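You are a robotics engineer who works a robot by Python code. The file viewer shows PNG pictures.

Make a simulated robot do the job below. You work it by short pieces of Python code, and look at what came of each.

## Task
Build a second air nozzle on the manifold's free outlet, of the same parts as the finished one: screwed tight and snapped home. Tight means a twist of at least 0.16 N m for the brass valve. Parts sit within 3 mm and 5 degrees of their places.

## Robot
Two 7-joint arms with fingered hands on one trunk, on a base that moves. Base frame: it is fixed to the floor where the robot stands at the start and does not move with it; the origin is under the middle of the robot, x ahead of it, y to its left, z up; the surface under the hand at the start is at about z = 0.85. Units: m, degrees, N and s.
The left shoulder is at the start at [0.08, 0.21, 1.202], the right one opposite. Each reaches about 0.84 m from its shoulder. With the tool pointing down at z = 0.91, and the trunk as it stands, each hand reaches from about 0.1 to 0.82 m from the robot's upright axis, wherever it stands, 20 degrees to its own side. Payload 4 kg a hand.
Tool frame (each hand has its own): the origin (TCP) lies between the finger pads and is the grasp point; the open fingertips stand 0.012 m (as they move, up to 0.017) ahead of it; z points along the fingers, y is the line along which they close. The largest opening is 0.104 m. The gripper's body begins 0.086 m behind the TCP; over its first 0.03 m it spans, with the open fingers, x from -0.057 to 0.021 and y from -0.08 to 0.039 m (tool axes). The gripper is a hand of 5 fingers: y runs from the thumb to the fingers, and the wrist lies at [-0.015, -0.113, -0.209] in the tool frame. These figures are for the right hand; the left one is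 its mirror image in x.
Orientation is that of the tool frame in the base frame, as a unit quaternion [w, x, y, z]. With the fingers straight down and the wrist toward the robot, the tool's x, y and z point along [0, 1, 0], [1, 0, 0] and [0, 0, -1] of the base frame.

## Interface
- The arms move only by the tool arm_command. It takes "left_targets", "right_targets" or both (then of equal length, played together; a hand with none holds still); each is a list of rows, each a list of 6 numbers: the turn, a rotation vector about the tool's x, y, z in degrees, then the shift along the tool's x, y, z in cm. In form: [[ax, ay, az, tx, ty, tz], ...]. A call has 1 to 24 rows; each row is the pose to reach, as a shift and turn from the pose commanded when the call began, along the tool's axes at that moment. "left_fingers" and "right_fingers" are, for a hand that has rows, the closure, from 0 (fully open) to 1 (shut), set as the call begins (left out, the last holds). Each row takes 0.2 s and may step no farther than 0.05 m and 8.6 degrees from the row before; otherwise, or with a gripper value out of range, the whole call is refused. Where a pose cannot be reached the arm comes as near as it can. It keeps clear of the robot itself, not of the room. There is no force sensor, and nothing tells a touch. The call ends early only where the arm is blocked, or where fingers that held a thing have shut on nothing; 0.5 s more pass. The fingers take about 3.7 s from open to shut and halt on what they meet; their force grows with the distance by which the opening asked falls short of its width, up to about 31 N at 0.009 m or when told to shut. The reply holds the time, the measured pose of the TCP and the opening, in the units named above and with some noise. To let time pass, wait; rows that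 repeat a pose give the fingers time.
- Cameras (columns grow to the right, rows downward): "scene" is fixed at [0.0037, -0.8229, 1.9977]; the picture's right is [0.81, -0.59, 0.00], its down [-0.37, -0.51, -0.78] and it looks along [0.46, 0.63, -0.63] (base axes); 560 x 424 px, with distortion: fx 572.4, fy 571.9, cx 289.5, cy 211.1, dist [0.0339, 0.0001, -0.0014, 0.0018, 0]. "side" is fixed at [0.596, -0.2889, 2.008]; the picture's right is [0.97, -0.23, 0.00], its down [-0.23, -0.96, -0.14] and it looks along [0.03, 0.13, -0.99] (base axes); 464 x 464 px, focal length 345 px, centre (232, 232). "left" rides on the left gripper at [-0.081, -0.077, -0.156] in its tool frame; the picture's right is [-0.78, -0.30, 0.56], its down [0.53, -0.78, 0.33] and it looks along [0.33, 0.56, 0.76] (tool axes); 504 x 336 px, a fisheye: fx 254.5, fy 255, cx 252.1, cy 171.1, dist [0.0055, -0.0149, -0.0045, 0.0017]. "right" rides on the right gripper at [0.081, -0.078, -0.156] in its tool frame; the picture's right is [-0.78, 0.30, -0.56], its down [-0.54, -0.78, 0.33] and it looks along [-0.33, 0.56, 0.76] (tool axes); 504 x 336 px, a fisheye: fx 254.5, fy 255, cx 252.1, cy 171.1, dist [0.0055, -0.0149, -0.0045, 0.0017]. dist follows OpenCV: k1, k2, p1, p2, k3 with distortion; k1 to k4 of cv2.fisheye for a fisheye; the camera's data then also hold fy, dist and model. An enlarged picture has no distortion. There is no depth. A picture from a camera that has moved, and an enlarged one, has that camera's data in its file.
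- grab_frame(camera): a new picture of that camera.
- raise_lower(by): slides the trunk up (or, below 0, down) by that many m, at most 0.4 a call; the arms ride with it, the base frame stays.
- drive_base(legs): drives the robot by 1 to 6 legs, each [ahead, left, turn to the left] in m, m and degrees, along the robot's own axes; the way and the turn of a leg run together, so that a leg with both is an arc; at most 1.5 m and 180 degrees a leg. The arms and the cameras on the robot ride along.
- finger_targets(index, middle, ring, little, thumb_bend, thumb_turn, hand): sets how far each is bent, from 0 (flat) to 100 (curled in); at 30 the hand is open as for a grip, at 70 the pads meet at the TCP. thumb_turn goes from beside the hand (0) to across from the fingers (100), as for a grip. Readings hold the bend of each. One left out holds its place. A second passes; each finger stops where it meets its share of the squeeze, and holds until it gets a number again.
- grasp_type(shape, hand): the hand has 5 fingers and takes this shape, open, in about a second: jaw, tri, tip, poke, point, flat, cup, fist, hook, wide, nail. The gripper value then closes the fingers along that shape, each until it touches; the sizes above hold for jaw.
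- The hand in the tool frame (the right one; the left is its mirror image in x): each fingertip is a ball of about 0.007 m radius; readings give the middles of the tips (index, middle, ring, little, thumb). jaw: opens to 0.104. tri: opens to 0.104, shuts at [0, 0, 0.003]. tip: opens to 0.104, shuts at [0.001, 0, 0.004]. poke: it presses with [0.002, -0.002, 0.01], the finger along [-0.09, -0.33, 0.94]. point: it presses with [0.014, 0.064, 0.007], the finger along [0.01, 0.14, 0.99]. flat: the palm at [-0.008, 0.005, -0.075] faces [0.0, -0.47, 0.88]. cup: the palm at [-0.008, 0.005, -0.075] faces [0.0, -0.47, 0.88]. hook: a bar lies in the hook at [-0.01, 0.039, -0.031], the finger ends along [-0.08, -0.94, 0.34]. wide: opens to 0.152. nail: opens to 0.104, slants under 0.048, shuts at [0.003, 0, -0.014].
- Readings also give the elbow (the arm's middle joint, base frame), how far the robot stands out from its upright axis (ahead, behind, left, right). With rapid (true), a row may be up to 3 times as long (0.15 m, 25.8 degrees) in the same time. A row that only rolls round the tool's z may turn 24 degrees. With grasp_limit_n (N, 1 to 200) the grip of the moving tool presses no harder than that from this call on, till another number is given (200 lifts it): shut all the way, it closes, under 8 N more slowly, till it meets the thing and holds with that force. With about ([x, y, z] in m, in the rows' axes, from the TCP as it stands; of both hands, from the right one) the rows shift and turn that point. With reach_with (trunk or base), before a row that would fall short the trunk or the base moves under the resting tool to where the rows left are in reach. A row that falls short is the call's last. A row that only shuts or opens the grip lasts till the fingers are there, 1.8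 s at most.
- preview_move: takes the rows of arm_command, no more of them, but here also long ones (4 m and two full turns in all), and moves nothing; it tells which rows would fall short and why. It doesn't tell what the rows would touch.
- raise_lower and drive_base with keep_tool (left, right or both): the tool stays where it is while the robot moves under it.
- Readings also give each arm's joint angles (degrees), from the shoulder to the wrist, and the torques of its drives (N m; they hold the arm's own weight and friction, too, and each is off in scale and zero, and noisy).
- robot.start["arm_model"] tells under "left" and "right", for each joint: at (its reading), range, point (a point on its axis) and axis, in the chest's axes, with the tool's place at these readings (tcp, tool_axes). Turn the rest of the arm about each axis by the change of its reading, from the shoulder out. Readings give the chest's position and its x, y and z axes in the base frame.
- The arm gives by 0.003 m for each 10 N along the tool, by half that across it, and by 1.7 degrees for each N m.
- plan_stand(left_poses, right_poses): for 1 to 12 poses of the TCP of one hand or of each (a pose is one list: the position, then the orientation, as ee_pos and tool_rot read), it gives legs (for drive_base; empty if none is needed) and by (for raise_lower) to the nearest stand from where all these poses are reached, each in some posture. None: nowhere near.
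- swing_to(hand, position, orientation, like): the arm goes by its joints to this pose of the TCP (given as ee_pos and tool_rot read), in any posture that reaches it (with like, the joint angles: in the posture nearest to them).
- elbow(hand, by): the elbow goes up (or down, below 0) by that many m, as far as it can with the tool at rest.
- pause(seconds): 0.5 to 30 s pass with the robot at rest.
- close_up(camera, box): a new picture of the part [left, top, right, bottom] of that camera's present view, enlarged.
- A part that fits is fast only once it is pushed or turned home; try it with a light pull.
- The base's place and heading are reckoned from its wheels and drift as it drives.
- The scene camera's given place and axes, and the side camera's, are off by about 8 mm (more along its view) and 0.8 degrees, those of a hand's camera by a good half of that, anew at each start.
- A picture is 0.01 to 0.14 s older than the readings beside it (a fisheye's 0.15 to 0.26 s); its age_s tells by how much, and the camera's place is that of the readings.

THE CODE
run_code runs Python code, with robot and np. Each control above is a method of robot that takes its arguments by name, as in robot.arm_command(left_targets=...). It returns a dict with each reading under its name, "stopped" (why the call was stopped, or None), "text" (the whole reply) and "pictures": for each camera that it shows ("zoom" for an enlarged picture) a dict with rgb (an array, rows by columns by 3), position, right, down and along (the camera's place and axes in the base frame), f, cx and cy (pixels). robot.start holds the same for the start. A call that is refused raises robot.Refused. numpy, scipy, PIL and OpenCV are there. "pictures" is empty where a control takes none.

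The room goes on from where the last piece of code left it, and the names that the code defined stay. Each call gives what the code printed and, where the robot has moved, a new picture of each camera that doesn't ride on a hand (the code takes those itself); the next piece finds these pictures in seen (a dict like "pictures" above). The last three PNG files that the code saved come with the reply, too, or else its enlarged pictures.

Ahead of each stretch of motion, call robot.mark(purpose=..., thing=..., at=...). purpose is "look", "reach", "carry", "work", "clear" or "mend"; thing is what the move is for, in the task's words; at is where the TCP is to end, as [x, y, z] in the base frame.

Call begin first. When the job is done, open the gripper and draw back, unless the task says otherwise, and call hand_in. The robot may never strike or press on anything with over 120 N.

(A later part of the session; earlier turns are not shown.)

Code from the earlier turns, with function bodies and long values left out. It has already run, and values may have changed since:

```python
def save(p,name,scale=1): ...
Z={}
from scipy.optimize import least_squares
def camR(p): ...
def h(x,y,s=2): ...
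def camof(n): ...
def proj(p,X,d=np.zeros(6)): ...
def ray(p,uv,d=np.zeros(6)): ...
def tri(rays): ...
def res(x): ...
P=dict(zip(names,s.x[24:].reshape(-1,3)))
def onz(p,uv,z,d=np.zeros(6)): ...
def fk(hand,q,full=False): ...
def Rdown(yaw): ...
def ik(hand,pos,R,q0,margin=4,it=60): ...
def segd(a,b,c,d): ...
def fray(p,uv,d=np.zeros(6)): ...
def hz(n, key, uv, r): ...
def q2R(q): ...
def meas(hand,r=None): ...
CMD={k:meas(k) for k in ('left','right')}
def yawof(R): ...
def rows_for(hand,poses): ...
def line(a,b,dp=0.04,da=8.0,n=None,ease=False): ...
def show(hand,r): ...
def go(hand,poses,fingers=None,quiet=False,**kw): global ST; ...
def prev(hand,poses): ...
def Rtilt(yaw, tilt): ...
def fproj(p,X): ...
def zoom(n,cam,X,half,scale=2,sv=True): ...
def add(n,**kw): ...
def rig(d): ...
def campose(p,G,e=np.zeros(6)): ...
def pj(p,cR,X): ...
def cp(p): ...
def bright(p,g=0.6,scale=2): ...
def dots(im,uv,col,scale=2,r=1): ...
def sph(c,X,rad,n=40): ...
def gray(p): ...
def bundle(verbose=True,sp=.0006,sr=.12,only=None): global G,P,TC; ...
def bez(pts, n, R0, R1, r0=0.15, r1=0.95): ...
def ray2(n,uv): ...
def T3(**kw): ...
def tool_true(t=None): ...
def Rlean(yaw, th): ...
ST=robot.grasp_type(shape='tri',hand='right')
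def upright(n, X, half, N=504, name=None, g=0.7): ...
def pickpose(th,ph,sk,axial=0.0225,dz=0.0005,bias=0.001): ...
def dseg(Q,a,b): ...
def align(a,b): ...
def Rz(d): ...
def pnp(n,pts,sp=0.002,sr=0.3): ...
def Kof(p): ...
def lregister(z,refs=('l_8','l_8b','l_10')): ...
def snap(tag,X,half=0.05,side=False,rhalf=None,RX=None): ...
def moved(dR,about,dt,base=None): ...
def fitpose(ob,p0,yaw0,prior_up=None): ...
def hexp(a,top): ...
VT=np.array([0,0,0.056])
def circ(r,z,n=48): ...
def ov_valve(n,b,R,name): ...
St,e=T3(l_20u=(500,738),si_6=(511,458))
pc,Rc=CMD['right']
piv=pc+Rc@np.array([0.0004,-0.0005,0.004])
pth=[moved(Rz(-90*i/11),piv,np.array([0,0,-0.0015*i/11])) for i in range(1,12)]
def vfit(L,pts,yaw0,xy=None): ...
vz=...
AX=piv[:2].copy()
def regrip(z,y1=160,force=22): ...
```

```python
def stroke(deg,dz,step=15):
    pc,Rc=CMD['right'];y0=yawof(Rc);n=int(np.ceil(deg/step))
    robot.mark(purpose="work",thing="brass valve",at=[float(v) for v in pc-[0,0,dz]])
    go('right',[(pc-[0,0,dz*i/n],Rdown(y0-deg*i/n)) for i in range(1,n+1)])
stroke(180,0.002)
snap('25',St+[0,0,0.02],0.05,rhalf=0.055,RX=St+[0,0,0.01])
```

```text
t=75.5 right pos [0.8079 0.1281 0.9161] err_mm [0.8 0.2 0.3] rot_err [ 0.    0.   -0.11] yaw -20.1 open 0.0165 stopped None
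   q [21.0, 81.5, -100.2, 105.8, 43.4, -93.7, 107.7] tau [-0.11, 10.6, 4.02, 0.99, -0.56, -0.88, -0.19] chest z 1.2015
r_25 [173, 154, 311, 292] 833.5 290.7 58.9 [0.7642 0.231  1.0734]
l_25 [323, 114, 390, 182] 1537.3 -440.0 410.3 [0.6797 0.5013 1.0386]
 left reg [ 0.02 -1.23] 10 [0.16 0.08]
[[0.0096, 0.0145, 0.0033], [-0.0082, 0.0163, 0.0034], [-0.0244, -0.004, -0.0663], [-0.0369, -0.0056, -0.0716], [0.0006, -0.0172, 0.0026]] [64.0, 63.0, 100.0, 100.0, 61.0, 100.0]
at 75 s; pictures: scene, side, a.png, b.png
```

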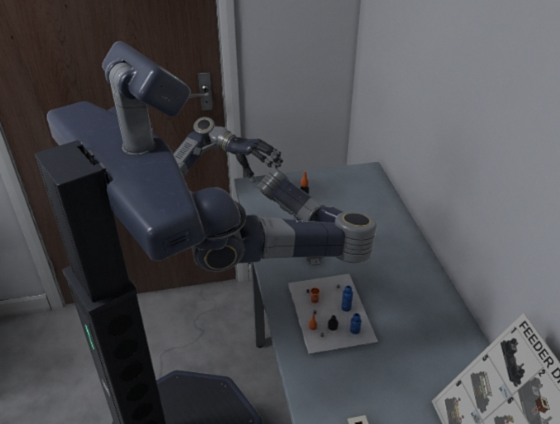

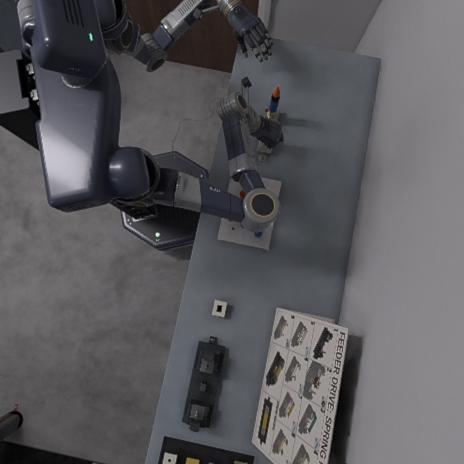

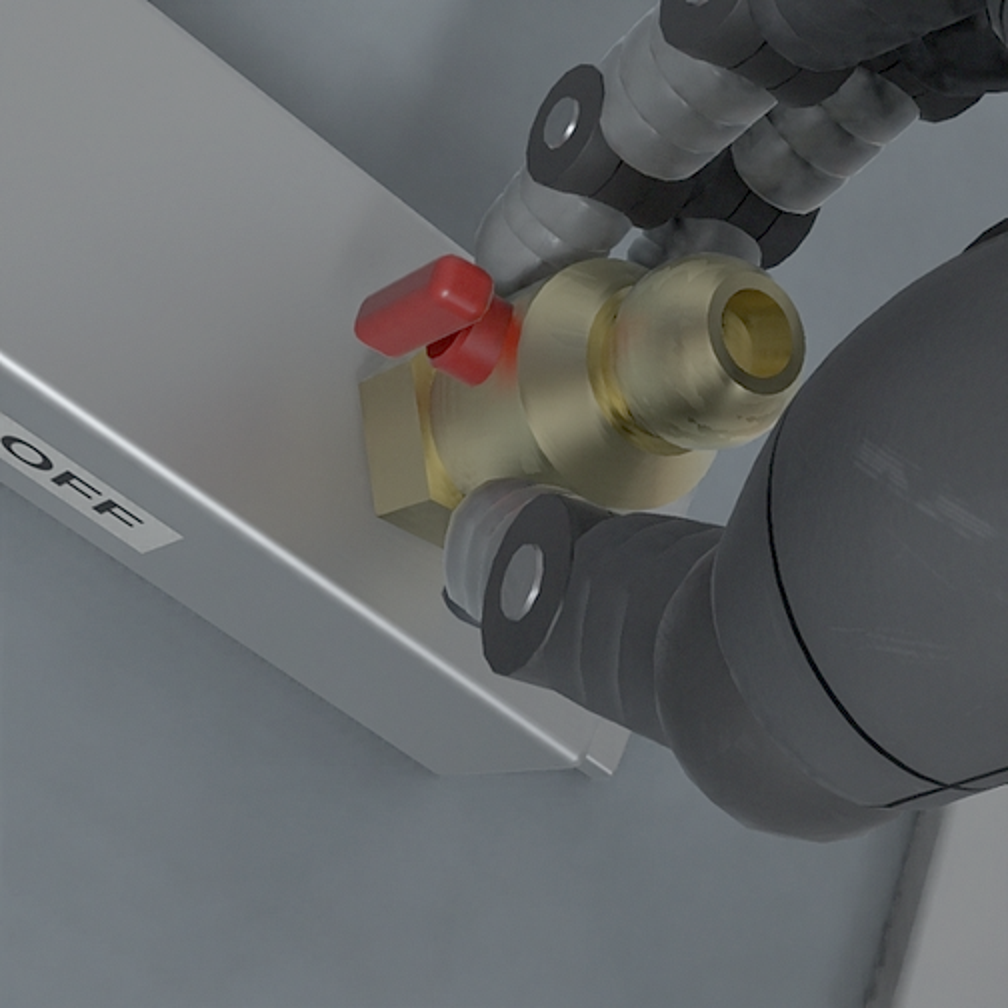

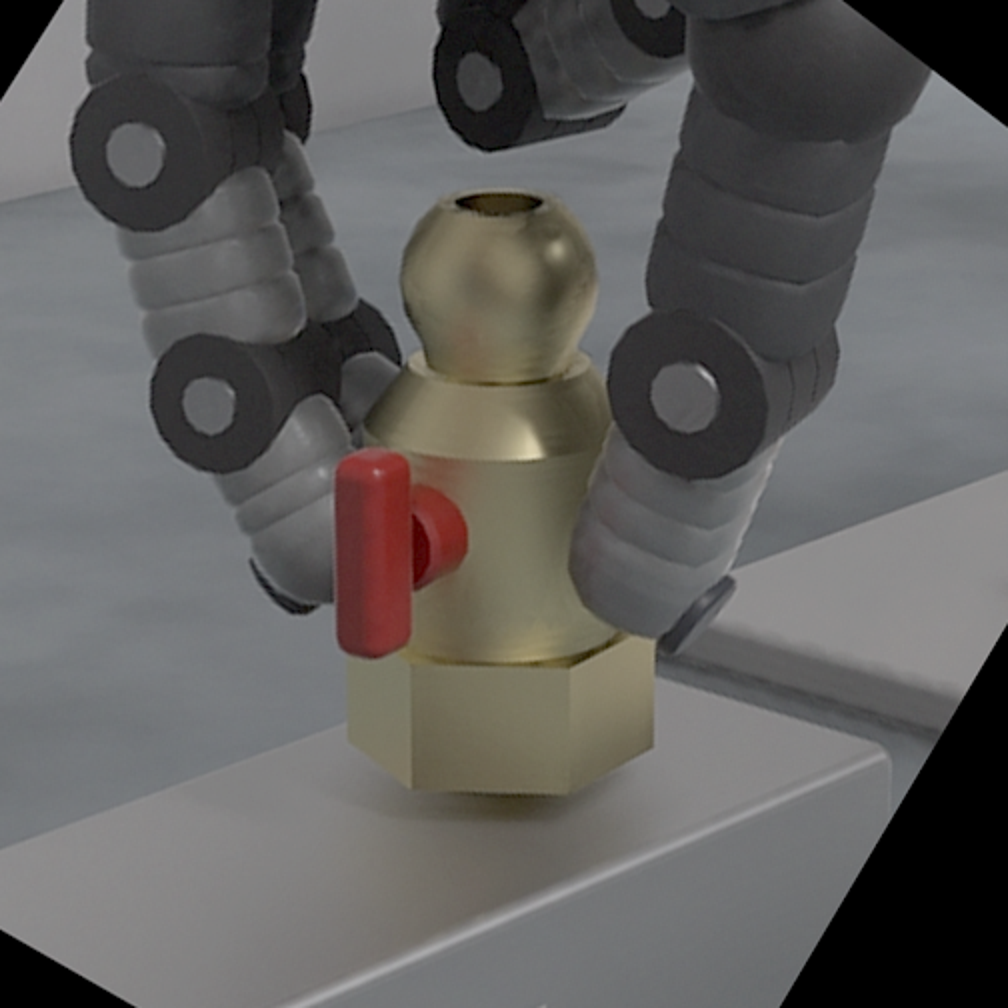

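```python
def regrip(z,y1=160,force=22):
    robot.mark(purpose="reach",thing="brass valve",at=[float(AX[0]),float(AX[1]),float(z)])
    pc=CMD['right'][0];y0=yawof(CMD['right'][1]);p=np.r_[AX,z]
    lead=[0,0,1,4,9,17,28];n=int(np.ceil((y1-y0-28)/20))
    go('right',[(pc if d<1 else p,Rdown(y0+d)) for d in lead]+[(p,Rdown(y0+28+(y1-y0-28)*i/n)) for i in range(1,n+1)],fingers=0.36)
    go('right',[CMD['right']],fingers=1.0,grasp_limit_n=force)
    print(ST['right_fingertips'],ST['right_bend'])
def lsnap(tag,X,half=0.05,name='c.png'):
    z=zoom('l_'+tag,'left',X,half*1.1,sv=False);lregister(z);upright('l_'+tag,X,half,name=name,g=0.6)
regrip(0.8888+0.0283,163)
lsnap('26',St+[0,0,0.02])
stroke(183,0.0015)
snap('27',St+[0,0,0.02],0.05,rhalf=0.055,RX=St+[0,0,0.01])
```

```text
t=80.4 right pos [0.8072 0.1292 0.9163] err_mm [ 0.1  1.3 -0.8] rot_err [0.05 0.32 0.01] yaw 163.0 open 0.0656 stopped None
   q [12.2, 83.8, -95.9, 53.6, 120.2, -101.1, -120.4] tau [-1.05, 13.88, 4.14, 0.79, 0.64, -0.24, -0.02] chest z 1.2013
t=83.1 right pos [0.8072 0.1275 0.9165] err_mm [ 0.1 -0.4 -0.6] rot_err [-0.32  0.05 -0.15] yaw 162.8 open 0.0186 stopped None
   q [12.3, 83.7, -96.0, 53.8, 120.1, -100.8, -120.0] tau [-0.19, 14.39, 4.7, 0.37, 0.41, -0.09, -0.11] chest z 1.2028
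[[0.009, 0.0155, 0.0032], [-0.0087, 0.0155, 0.0035], [-0.0255, -0.0074, -0.0601], [-0.0358, -0.0069, -0.0662], [-0.0004, -0.0187, 0.0037]] [64.0, 63.0, 98.0, 99.0, 62.0, 100.0]
l_26 [323, 114, 390, 182] 1537.3 -440.0 410.3 [0.6793 0.5009 1.0387]
 left reg [-0.24  0.07] 10 [0.18 0.09]
t=86.3 right pos [0.8086 0.129  0.9147] err_mm [ 1.5  1.1 -0.9] rot_err [ 0.09  0.07 -0.2 ] yaw -20.2 open 0.0182 stopped None
   q [20.5, 84.0, -102.0, 105.7, 45.6, -92.0, 109.6] tau [-0.5, 10.15, 3.95, 1.36, -0.36, -0.81, -0.22] chest z 1.2027
r_27 [174, 154, 312, 292] 834.2 287.1 58.7 [0.7649 0.2322 1.0728]
l_27 [323, 114, 390, 182] 1537.3 -440.0 410.3 [0.6797 0.5014 1.0383]
 left reg [-0.31 -1.7 ] 10 [0.15 0.16]
[[0.0082, 0.014, 0.0037], [-0.0087, 0.0155, 0.0035], [-0.026, -0.0041, -0.0658], [-0.037, -0.0059, -0.0706], [0.001, -0.0196, 0.0024]] [64.0, 64.0, 100.0, 100.0, 61.0, 100.0]
at 86 s; pictures: scene, side, c.png, a.png, b.png
```

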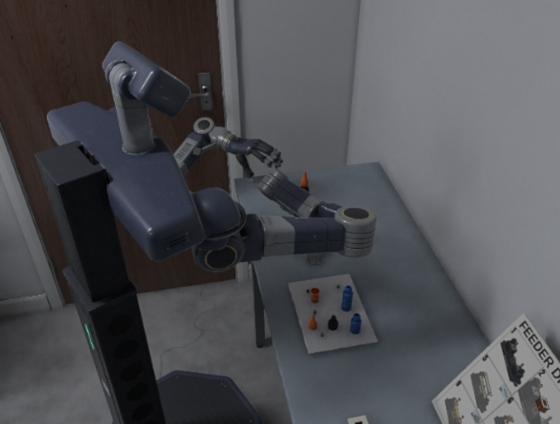

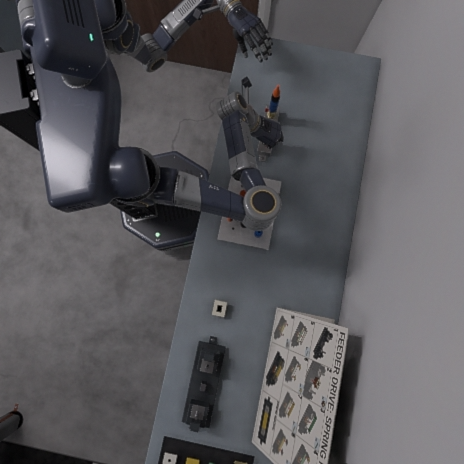

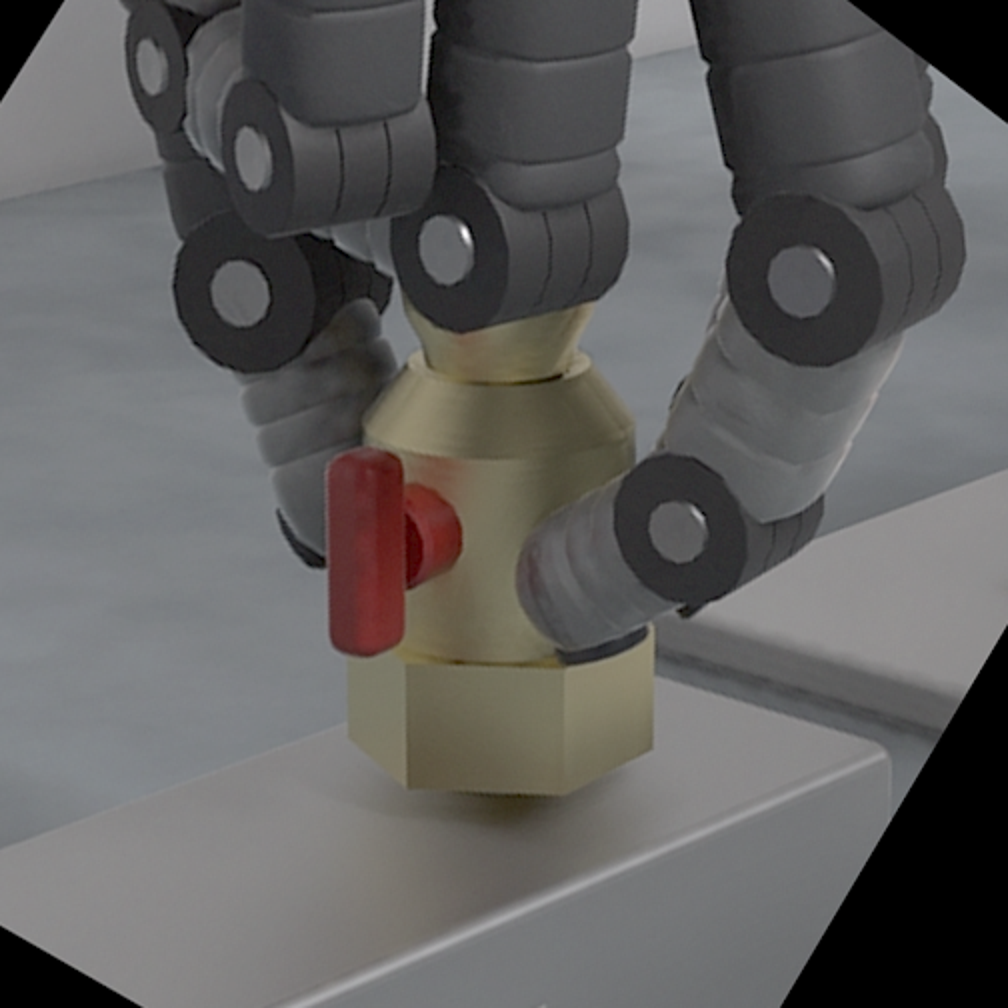

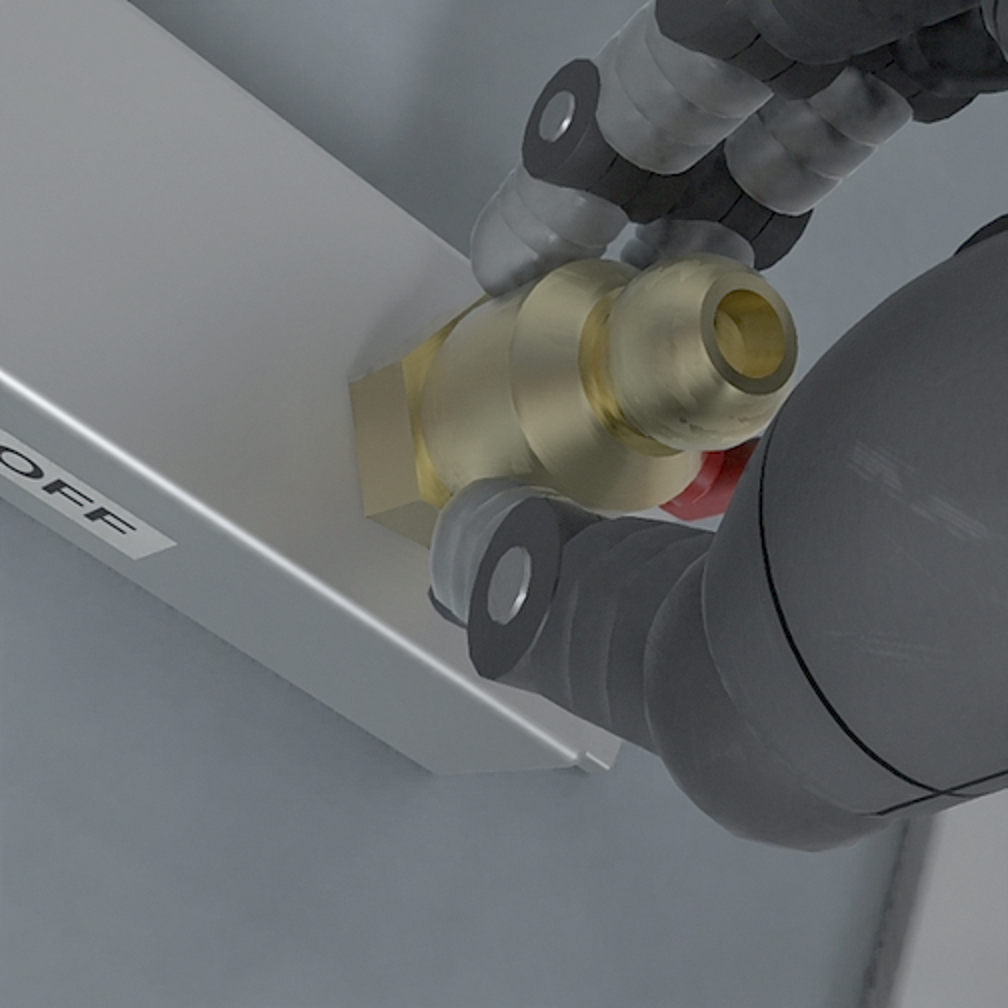

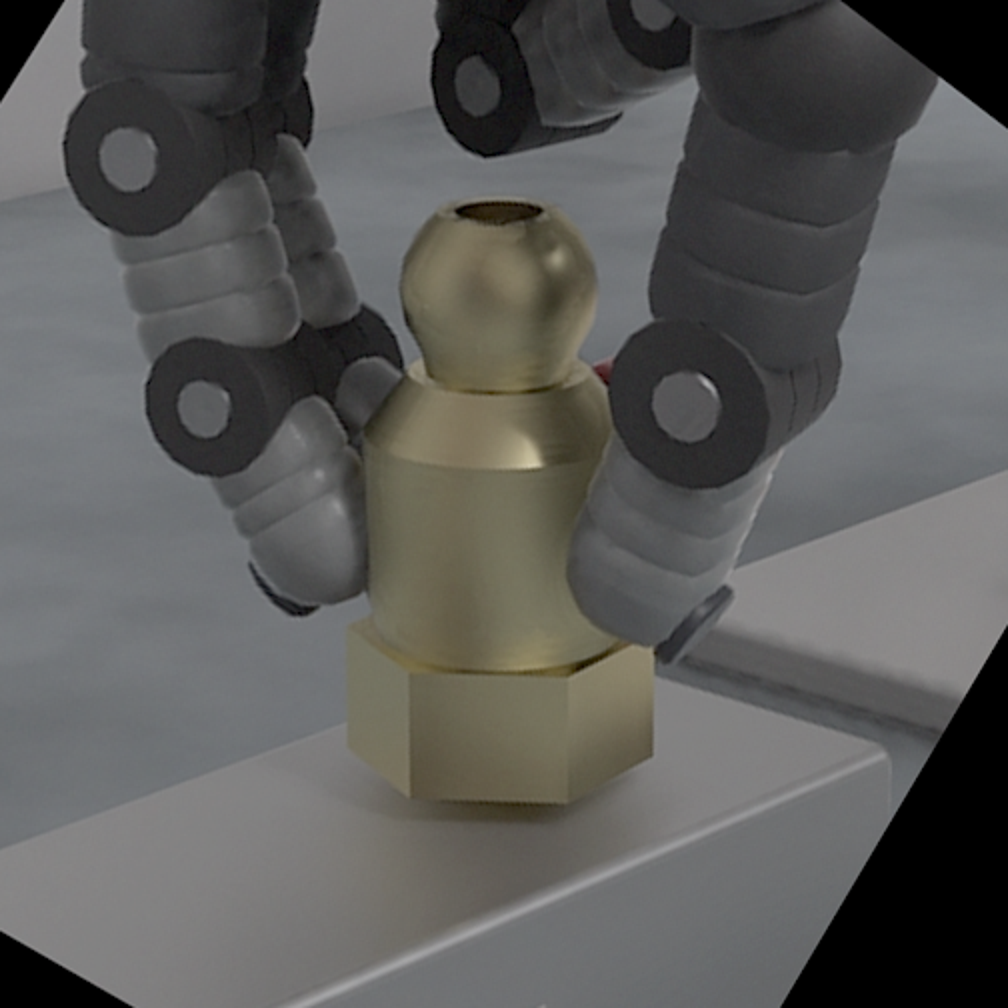

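```python
regrip(0.8879+0.0283,163)
stroke(183,0.0015)
snap('28',St+[0,0,0.02],0.05,rhalf=0.055,RX=St+[0,0,0.01])
```

```text
t=91.9 right pos [0.8086 0.129  0.9155] err_mm [ 1.5  1.1 -0.7] rot_err [-0.18 -0.14 -0.15] yaw 162.8 open 0.065 stopped None
   q [12.3, 82.9, -94.5, 53.7, 118.4, -101.2, -119.8] tau [-0.94, 13.08, 4.55, 1.33, 0.65, -0.2, -0.01] chest z 1.2016
t=94.6 right pos [0.8083 0.1292 0.9151] err_mm [ 1.2  1.3 -1.1] rot_err [-0.09 -0.07  0.01] yaw 163.0 open 0.0175 stopped None
   q [12.2, 82.8, -94.5, 53.5, 118.4, -101.3, -119.9] tau [-0.41, 14.25, 4.58, 0.2, 0.31, -0.12, -0.13] chest z 1.2016
[[0.0086, 0.0162, 0.0043], [-0.0096, 0.0154, 0.0044], [-0.0247, -0.0068, -0.0601], [-0.0357, -0.0078, -0.0655], [0.0002, -0.018, 0.0026]] [63.0, 64.0, 98.0, 99.0, 62.0, 100.0]
t=97.6 right pos [0.8078 0.1287 0.9136] err_mm [ 0.7  0.8 -1.1] rot_err [-0.22 -0.29  0.21] yaw -19.8 open 0.0168 stopped None
   q [21.2, 80.7, -100.3, 105.8, 42.4, -93.7, 107.3] tau [-0.57, 10.23, 5.27, 0.53, -1.22, -0.04, 0.0] chest z 1.2016
r_28 [173, 153, 312, 292] 827.8 288.7 61.9 [0.763  0.2305 1.0715]
l_28 [322, 114, 390, 182] 1518.1 -428.3 408.3 [0.6794 0.5009 1.0386]
 left reg [-0.58  2.71] 10 [0.15 0.14]
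[[0.0092, 0.0153, 0.0037], [-0.0088, 0.0143, 0.0034], [-0.0249, -0.0045, -0.0667], [-0.0379, -0.0067, -0.0705], [-0.0012, -0.0178, 0.0024]] [64.0, 65.0, 100.0, 100.0, 62.0, 100.0]
at 98 s; pictures: scene, side, a.png, b.png
```

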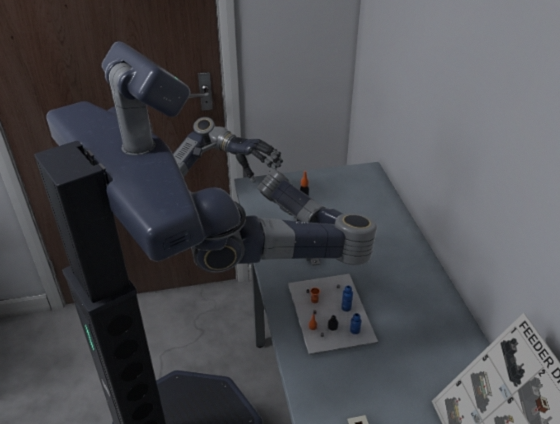

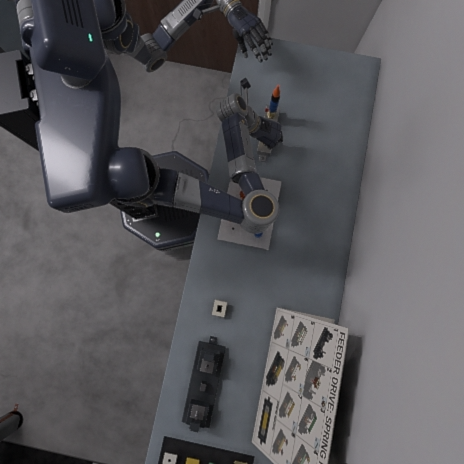

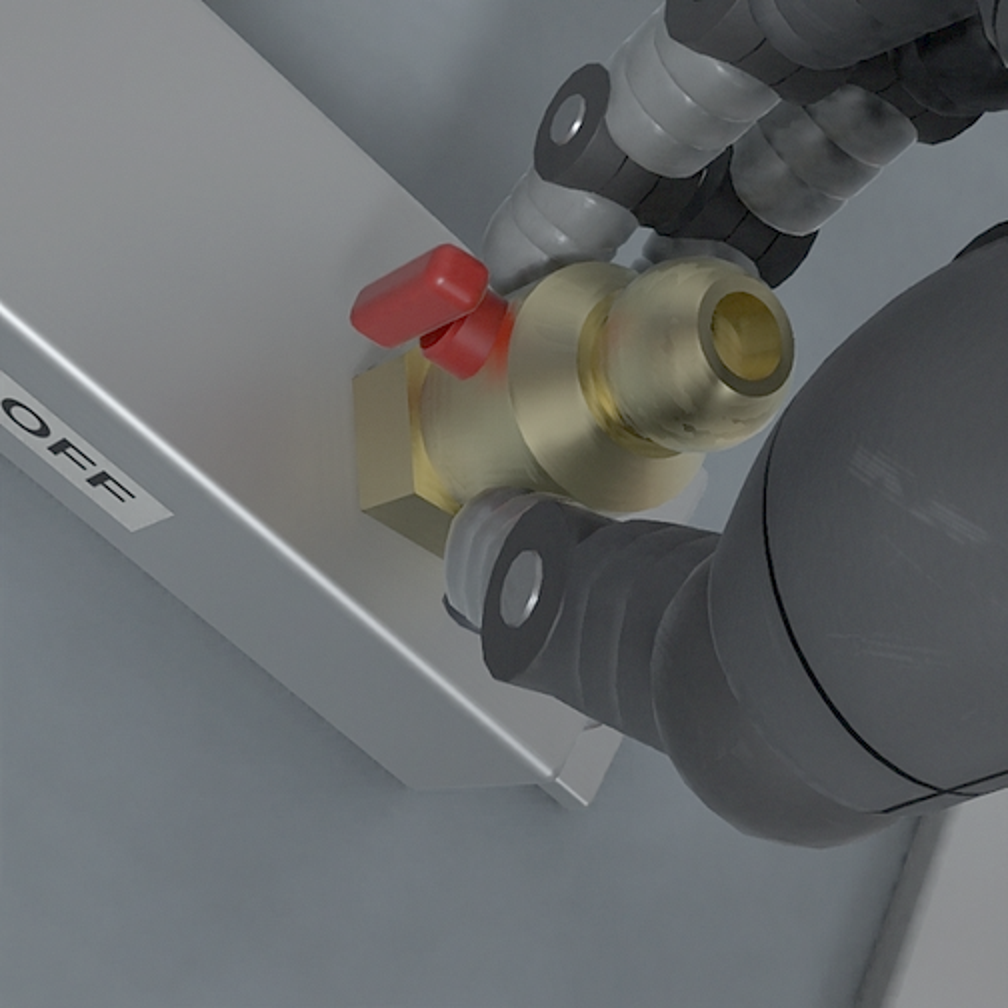

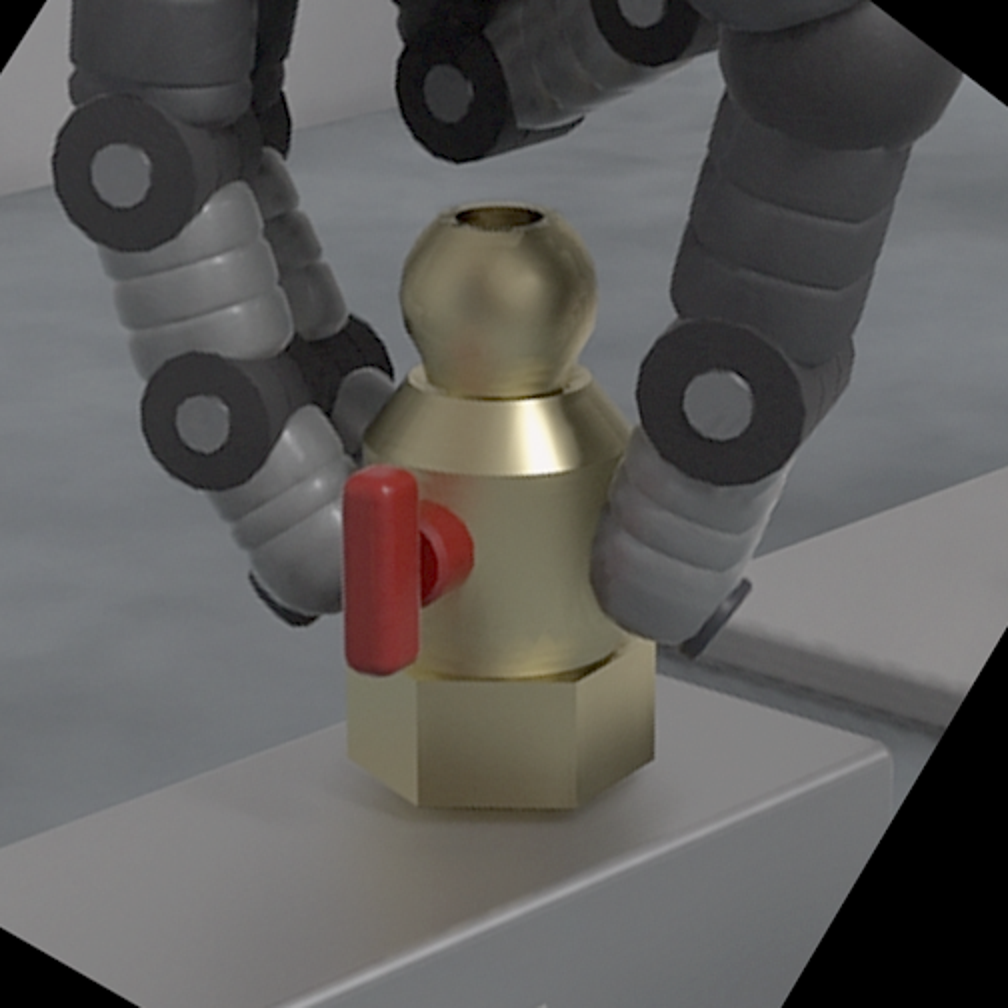

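```python
vz,vy,_=vfit('l_28u',[(VT,(499,218)),(hexp(0,0),(418,806)),(hexp(0,1),(417,681)),(hexp(60,0),(576,808)),(hexp(60,1),(577,682)),(hexp(120,0),(654,759)),(hexp(300,0),(348,756))],75)
def hfront(n,uv,xy,r):
    c,v=ray2(n,uv);L=np.linalg.norm(np.asarray(xy[:2])-c[:2]);return round(float(c[2]+v[2]*(L-r)/np.linalg.norm(v[:2])),4)
print('manifold top at stud',hfront('l_20u',(500,837),St,0.0056))
Fn=P['ftip']
lsnap('f1',np.r_[Fn[:2],0.905],0.05,'a.png');lsnap('f2',np.r_[Fn[:2],0.995],0.08,'b.png')
```

```text
valve base z 0.8873 yaw 76.9 side px -1.6 rms 0.54
manifold top at stud 0.8858
l_f1 [286, 155, 365, 234] 1431.4 -192.0 106.8 [0.6794 0.5009 1.0386]
 left reg [-1.09  2.17] 22 [0.14 0.17]
l_f2 [220, 74, 356, 209] 853.9 113.8 365.8 [0.6794 0.5009 1.0386]
 left reg [-0.72  1.18] 25 [0.2  0.21]
at 98 s; pictures: a.png, b.png
```

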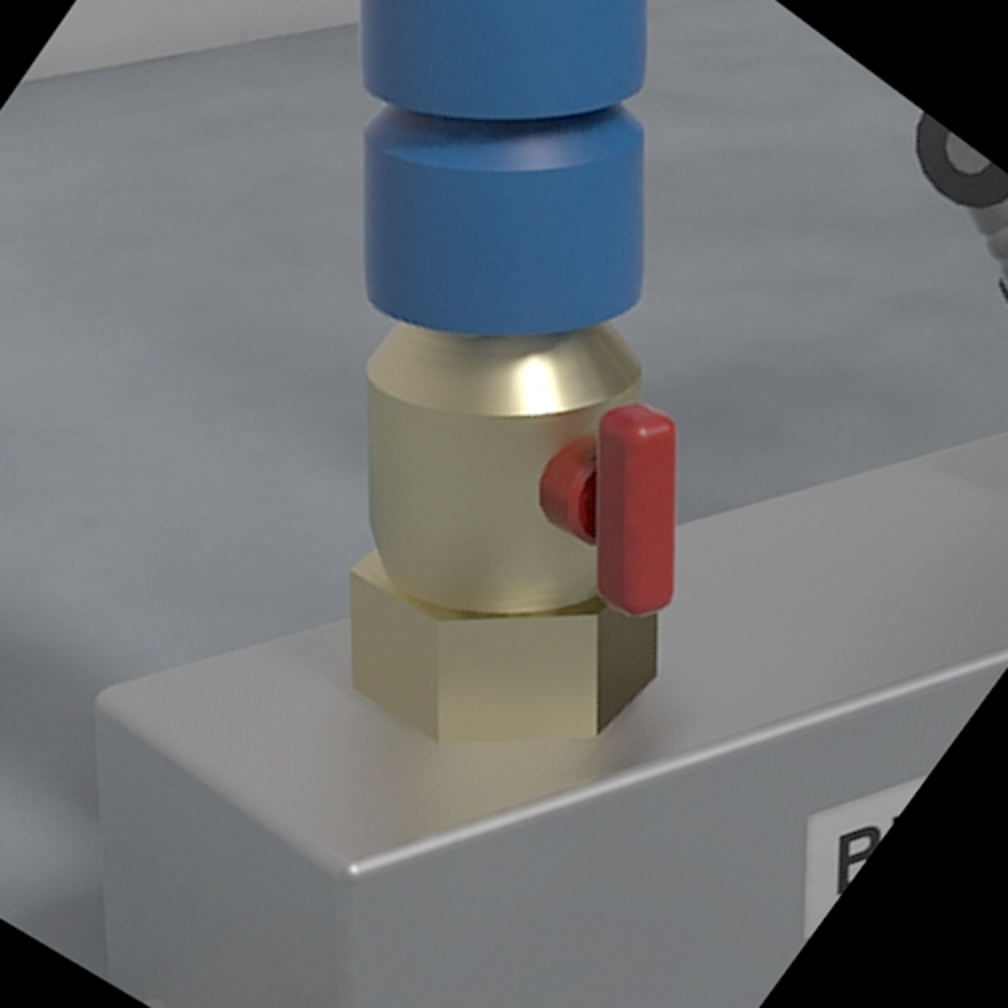

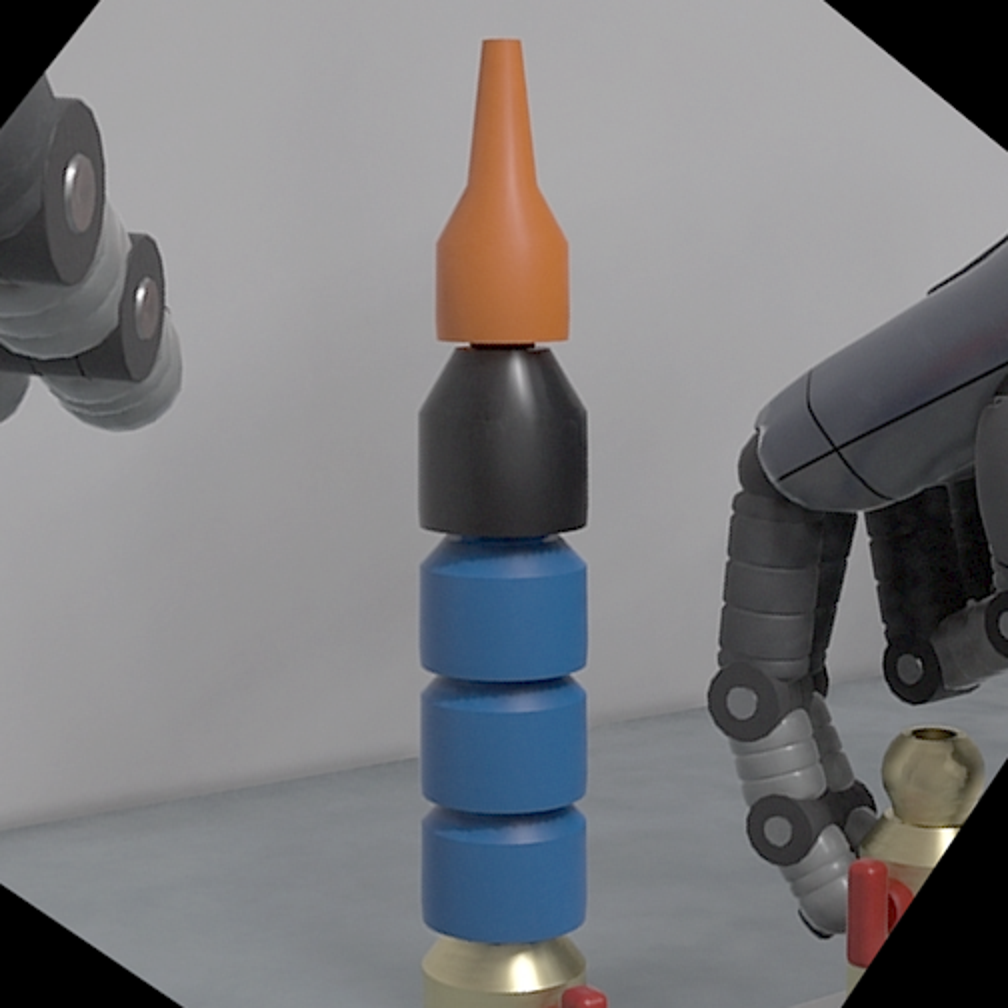

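```python
vfit('l_f1u',[(hexp(0,0),(597,737)),(hexp(0,1),(597,617)),(hexp(300,0),(438,741)),(hexp(300,1),(437,621)),(hexp(240,0),(352,687)),(hexp(240,1),(349,572)),(hexp(60,0),(657,675))],156,Fn[:2])
print('valve shoulder',hfront('l_f1u',(504,416),Fn,.0135),'blue bottom',hfront('l_f1u',(504,336),Fn,.0135),hfront('l_f2u',(504,942),Fn,.0135))
print('links',hfront('l_f2u',(504,814),Fn,.0135),hfront('l_f2u',(504,681),Fn,.0135),'top shoulder',hfront('l_f2u',(504,577),Fn,.0135),'black bottom',hfront('l_f2u',(503,537),Fn,.0135),'orange bottom',hfront('l_f2u',(503,344),Fn,.0103),'top',hfront('l_f2u',(502,40),Fn,0))
print('mine shoulder',hfront('l_28u',(499,476),St,.0135))
```

```text
valve base z 0.8854 yaw 155.7 side px 0.5 rms 0.84
valve shoulder 0.9194 blue bottom 0.9274 0.9276
links 0.9482 0.9692 top shoulder 0.9854 black bottom 0.9916 orange bottom 1.0208 top 1.0671
mine shoulder 0.9213
at 98 s; pictures: none, as the robot has not moved
```

```python
regrip(0.8873+0.0283,163)
stroke(183,0.0012)
snap('29',St+[0,0,0.02],0.05,rhalf=0.055,RX=St+[0,0,0.01])
```

```text
t=102.7 right pos [0.8079 0.1281 0.9161] err_mm [0.8 0.2 0.5] rot_err [ 0.23 -0.12  0.17] yaw 163.2 open 0.0663 stopped None
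   q [12.3, 83.5, -95.7, 53.9, 119.7, -100.6, -120.4] tau [-0.33, 13.85, 4.17, 1.32, 0.58, -0.2, -0.03] chest z 1.202
t=105.4 right pos [0.8074 0.1283 0.9144] err_mm [ 0.3  0.4 -1.2] rot_err [-0.02 -0.16  0.01] yaw 163.0 open 0.0178 stopped None
   q [12.4, 83.5, -95.8, 54.0, 119.6, -100.5, -120.2] tau [0.03, 14.01, 4.47, 0.39, 0.3, -0.28, -0.11] chest z 1.2016
[[0.0108, 0.0155, 0.0041], [-0.0088, 0.0159, 0.0032], [-0.0256, -0.0065, -0.0606], [-0.0363, -0.007, -0.0665], [-0.0001, -0.0182, 0.0024]] [63.0, 63.0, 99.0, 100.0, 62.0, 100.0]
t=108.6 right pos [0.8081 0.1288 0.9128] err_mm [ 1.   0.9 -1.6] rot_err [-0.09 -0.07 -0.04] yaw -20.0 open 0.0179 stopped None
   q [20.5, 82.9, -101.8, 105.6, 44.4, -92.6, 109.0] tau [-0.05, 11.01, 4.49, 1.41, -0.78, -0.98, -0.2] chest z 1.2017
r_29 [174, 153, 314, 293] 820.2 282.7 61.5 [0.7643 0.2316 1.07  ]
l_29 [323, 114, 390, 182] 1537.3 -440.0 410.3 [0.6794 0.501  1.0386]
 left reg [ 1.  -0.6] 10 [0.16 0.12]
[[0.0099, 0.0139, 0.0037], [-0.0089, 0.0146, 0.0028], [-0.0249, -0.0037, -0.0661], [-0.0363, -0.0054, -0.0711], [-0.001, -0.0192, 0.0032]] [64.0, 64.0, 100.0, 100.0, 62.0, 100.0]
at 109 s; pictures: scene, side, a.png, b.png
```

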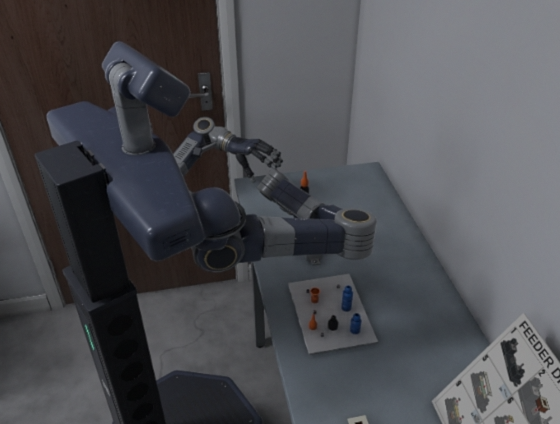

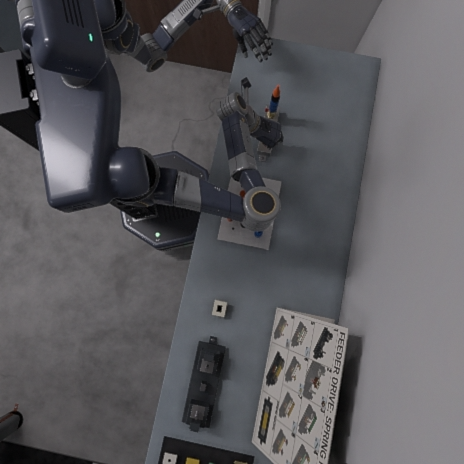

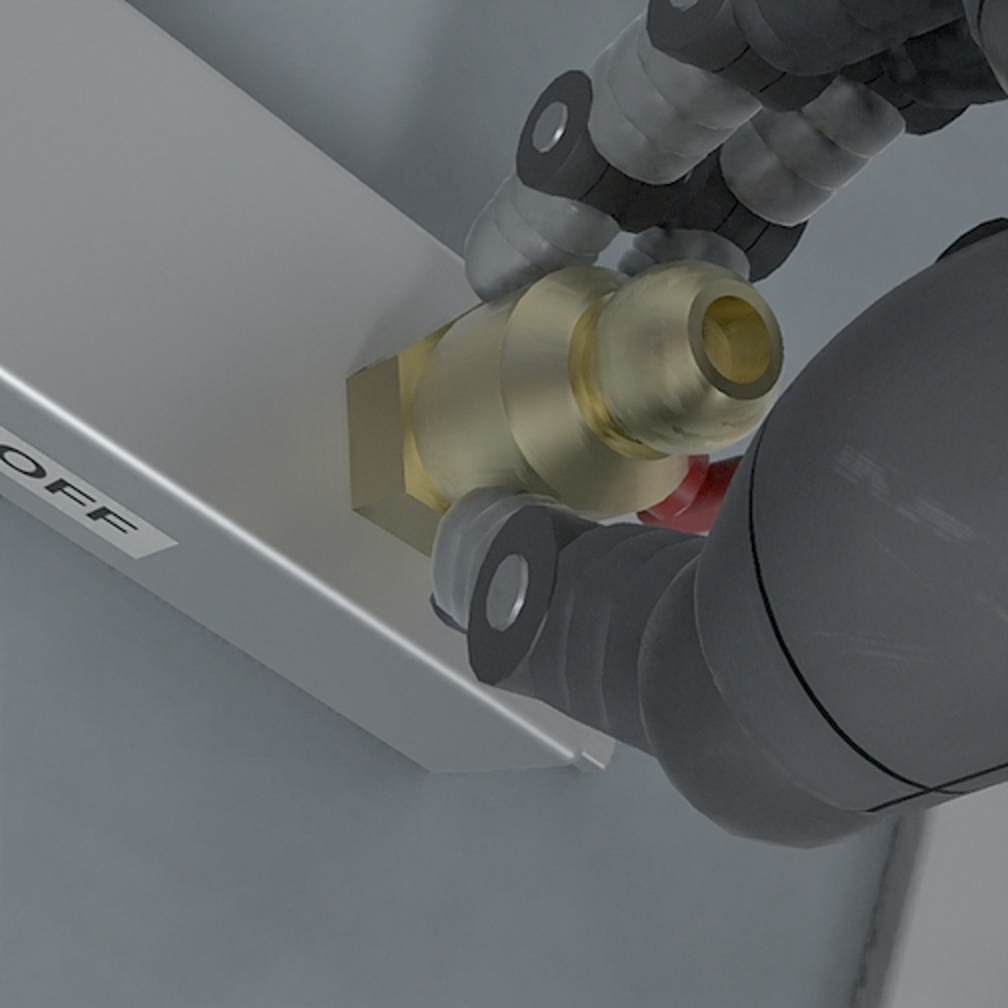

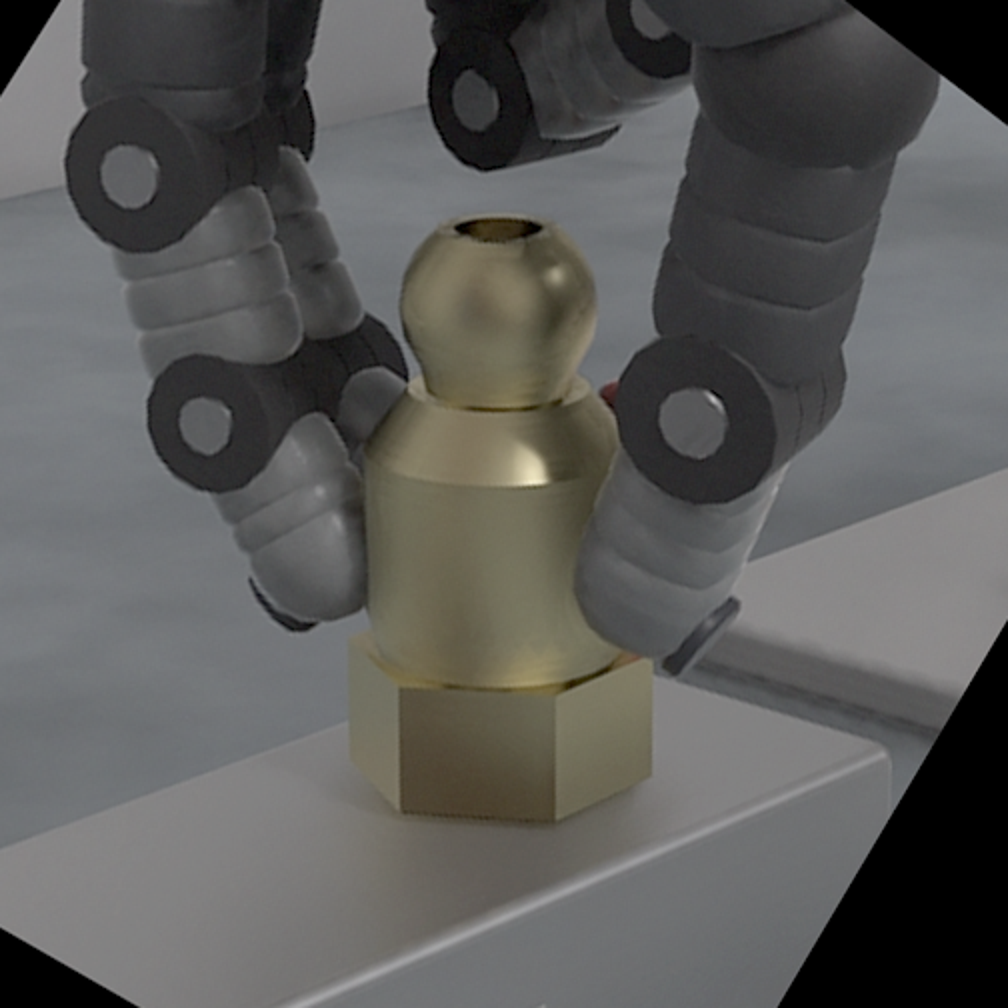

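```python
regrip(0.8862+0.0283,160)
lsnap('30',St+[0,0,0.02])
pc,Rc=CMD['right']
robot.mark(purpose="work",thing="brass valve",at=[float(v) for v in pc-[0,0,0.001]])
go('right',[(pc-[0,0,0.001*d/115],Rdown(160-d)) for d in (15,30,45,60,74,86,96,104,110,114,115)])
snap('31',St+[0,0,0.02],0.05,rhalf=0.055,RX=St+[0,0,0.01])
```

```text
t=113.5 right pos [0.8095 0.1277 0.9145] err_mm [ 2.4 -0.2  0. ] rot_err [-0.19 -0.13  0.05] yaw 160.0 open 0.0673 stopped None
   q [13.1, 82.5, -94.5, 54.1, 118.8, -99.9, -117.9] tau [-0.96, 12.97, 4.46, 0.75, 0.63, -0.36, -0.08] chest z 1.2024
t=116.2 right pos [0.8074 0.1296 0.9137] err_mm [ 0.3  1.7 -0.8] rot_err [-0.29  0.22  0.05] yaw 160.0 open 0.0167 stopped None
   q [13.1, 82.4, -94.5, 54.1, 118.8, -99.9, -117.7] tau [-0.22, 13.94, 4.74, 0.02, 0.17, -0.15, -0.14] chest z 1.2024
[[0.0095, 0.0147, 0.0044], [-0.0081, 0.0164, 0.0048], [-0.0246, -0.0073, -0.0608], [-0.0361, -0.007, -0.066], [-0.0005, -0.0183, 0.0028]] [63.0, 64.0, 99.0, 99.0, 62.0, 100.0]
l_30 [323, 114, 390, 182] 1537.3 -440.0 410.3 [0.6793 0.501  1.0387]
 left reg [-1.12  0.68] 10 [0.17 0.08]
t=118.9 right pos [0.8082 0.1282 0.9126] err_mm [ 1.1  0.3 -0.9] rot_err [ 0.21 -0.09 -0.03] yaw 45.0 open 0.0167 stopped None
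   q [39.2, 95.9, -112.2, 106.4, 66.4, -33.9, 36.7] tau [-0.44, 9.67, 5.36, 0.56, -0.27, 0.43, -0.16] chest z 1.2004
r_31 [172, 150, 314, 291] 810.7 286.1 72.5 [0.6969 0.1304 1.0678]
l_31 [323, 115, 391, 182] 1513.5 -433.2 404.7 [0.6808 0.5003 1.039 ]
 left reg [-0.85  0.66] 11 [0.1  0.05]
[[0.0087, 0.0159, 0.0054], [-0.0088, 0.0156, 0.0031], [-0.0244, -0.0052, -0.0658], [-0.0374, -0.0049, -0.0719], [0.0014, -0.019, 0.0031]] [63.0, 65.0, 100.0, 100.0, 61.0, 100.0]
at 119 s; pictures: scene, side, c.png, a.png, b.png
```

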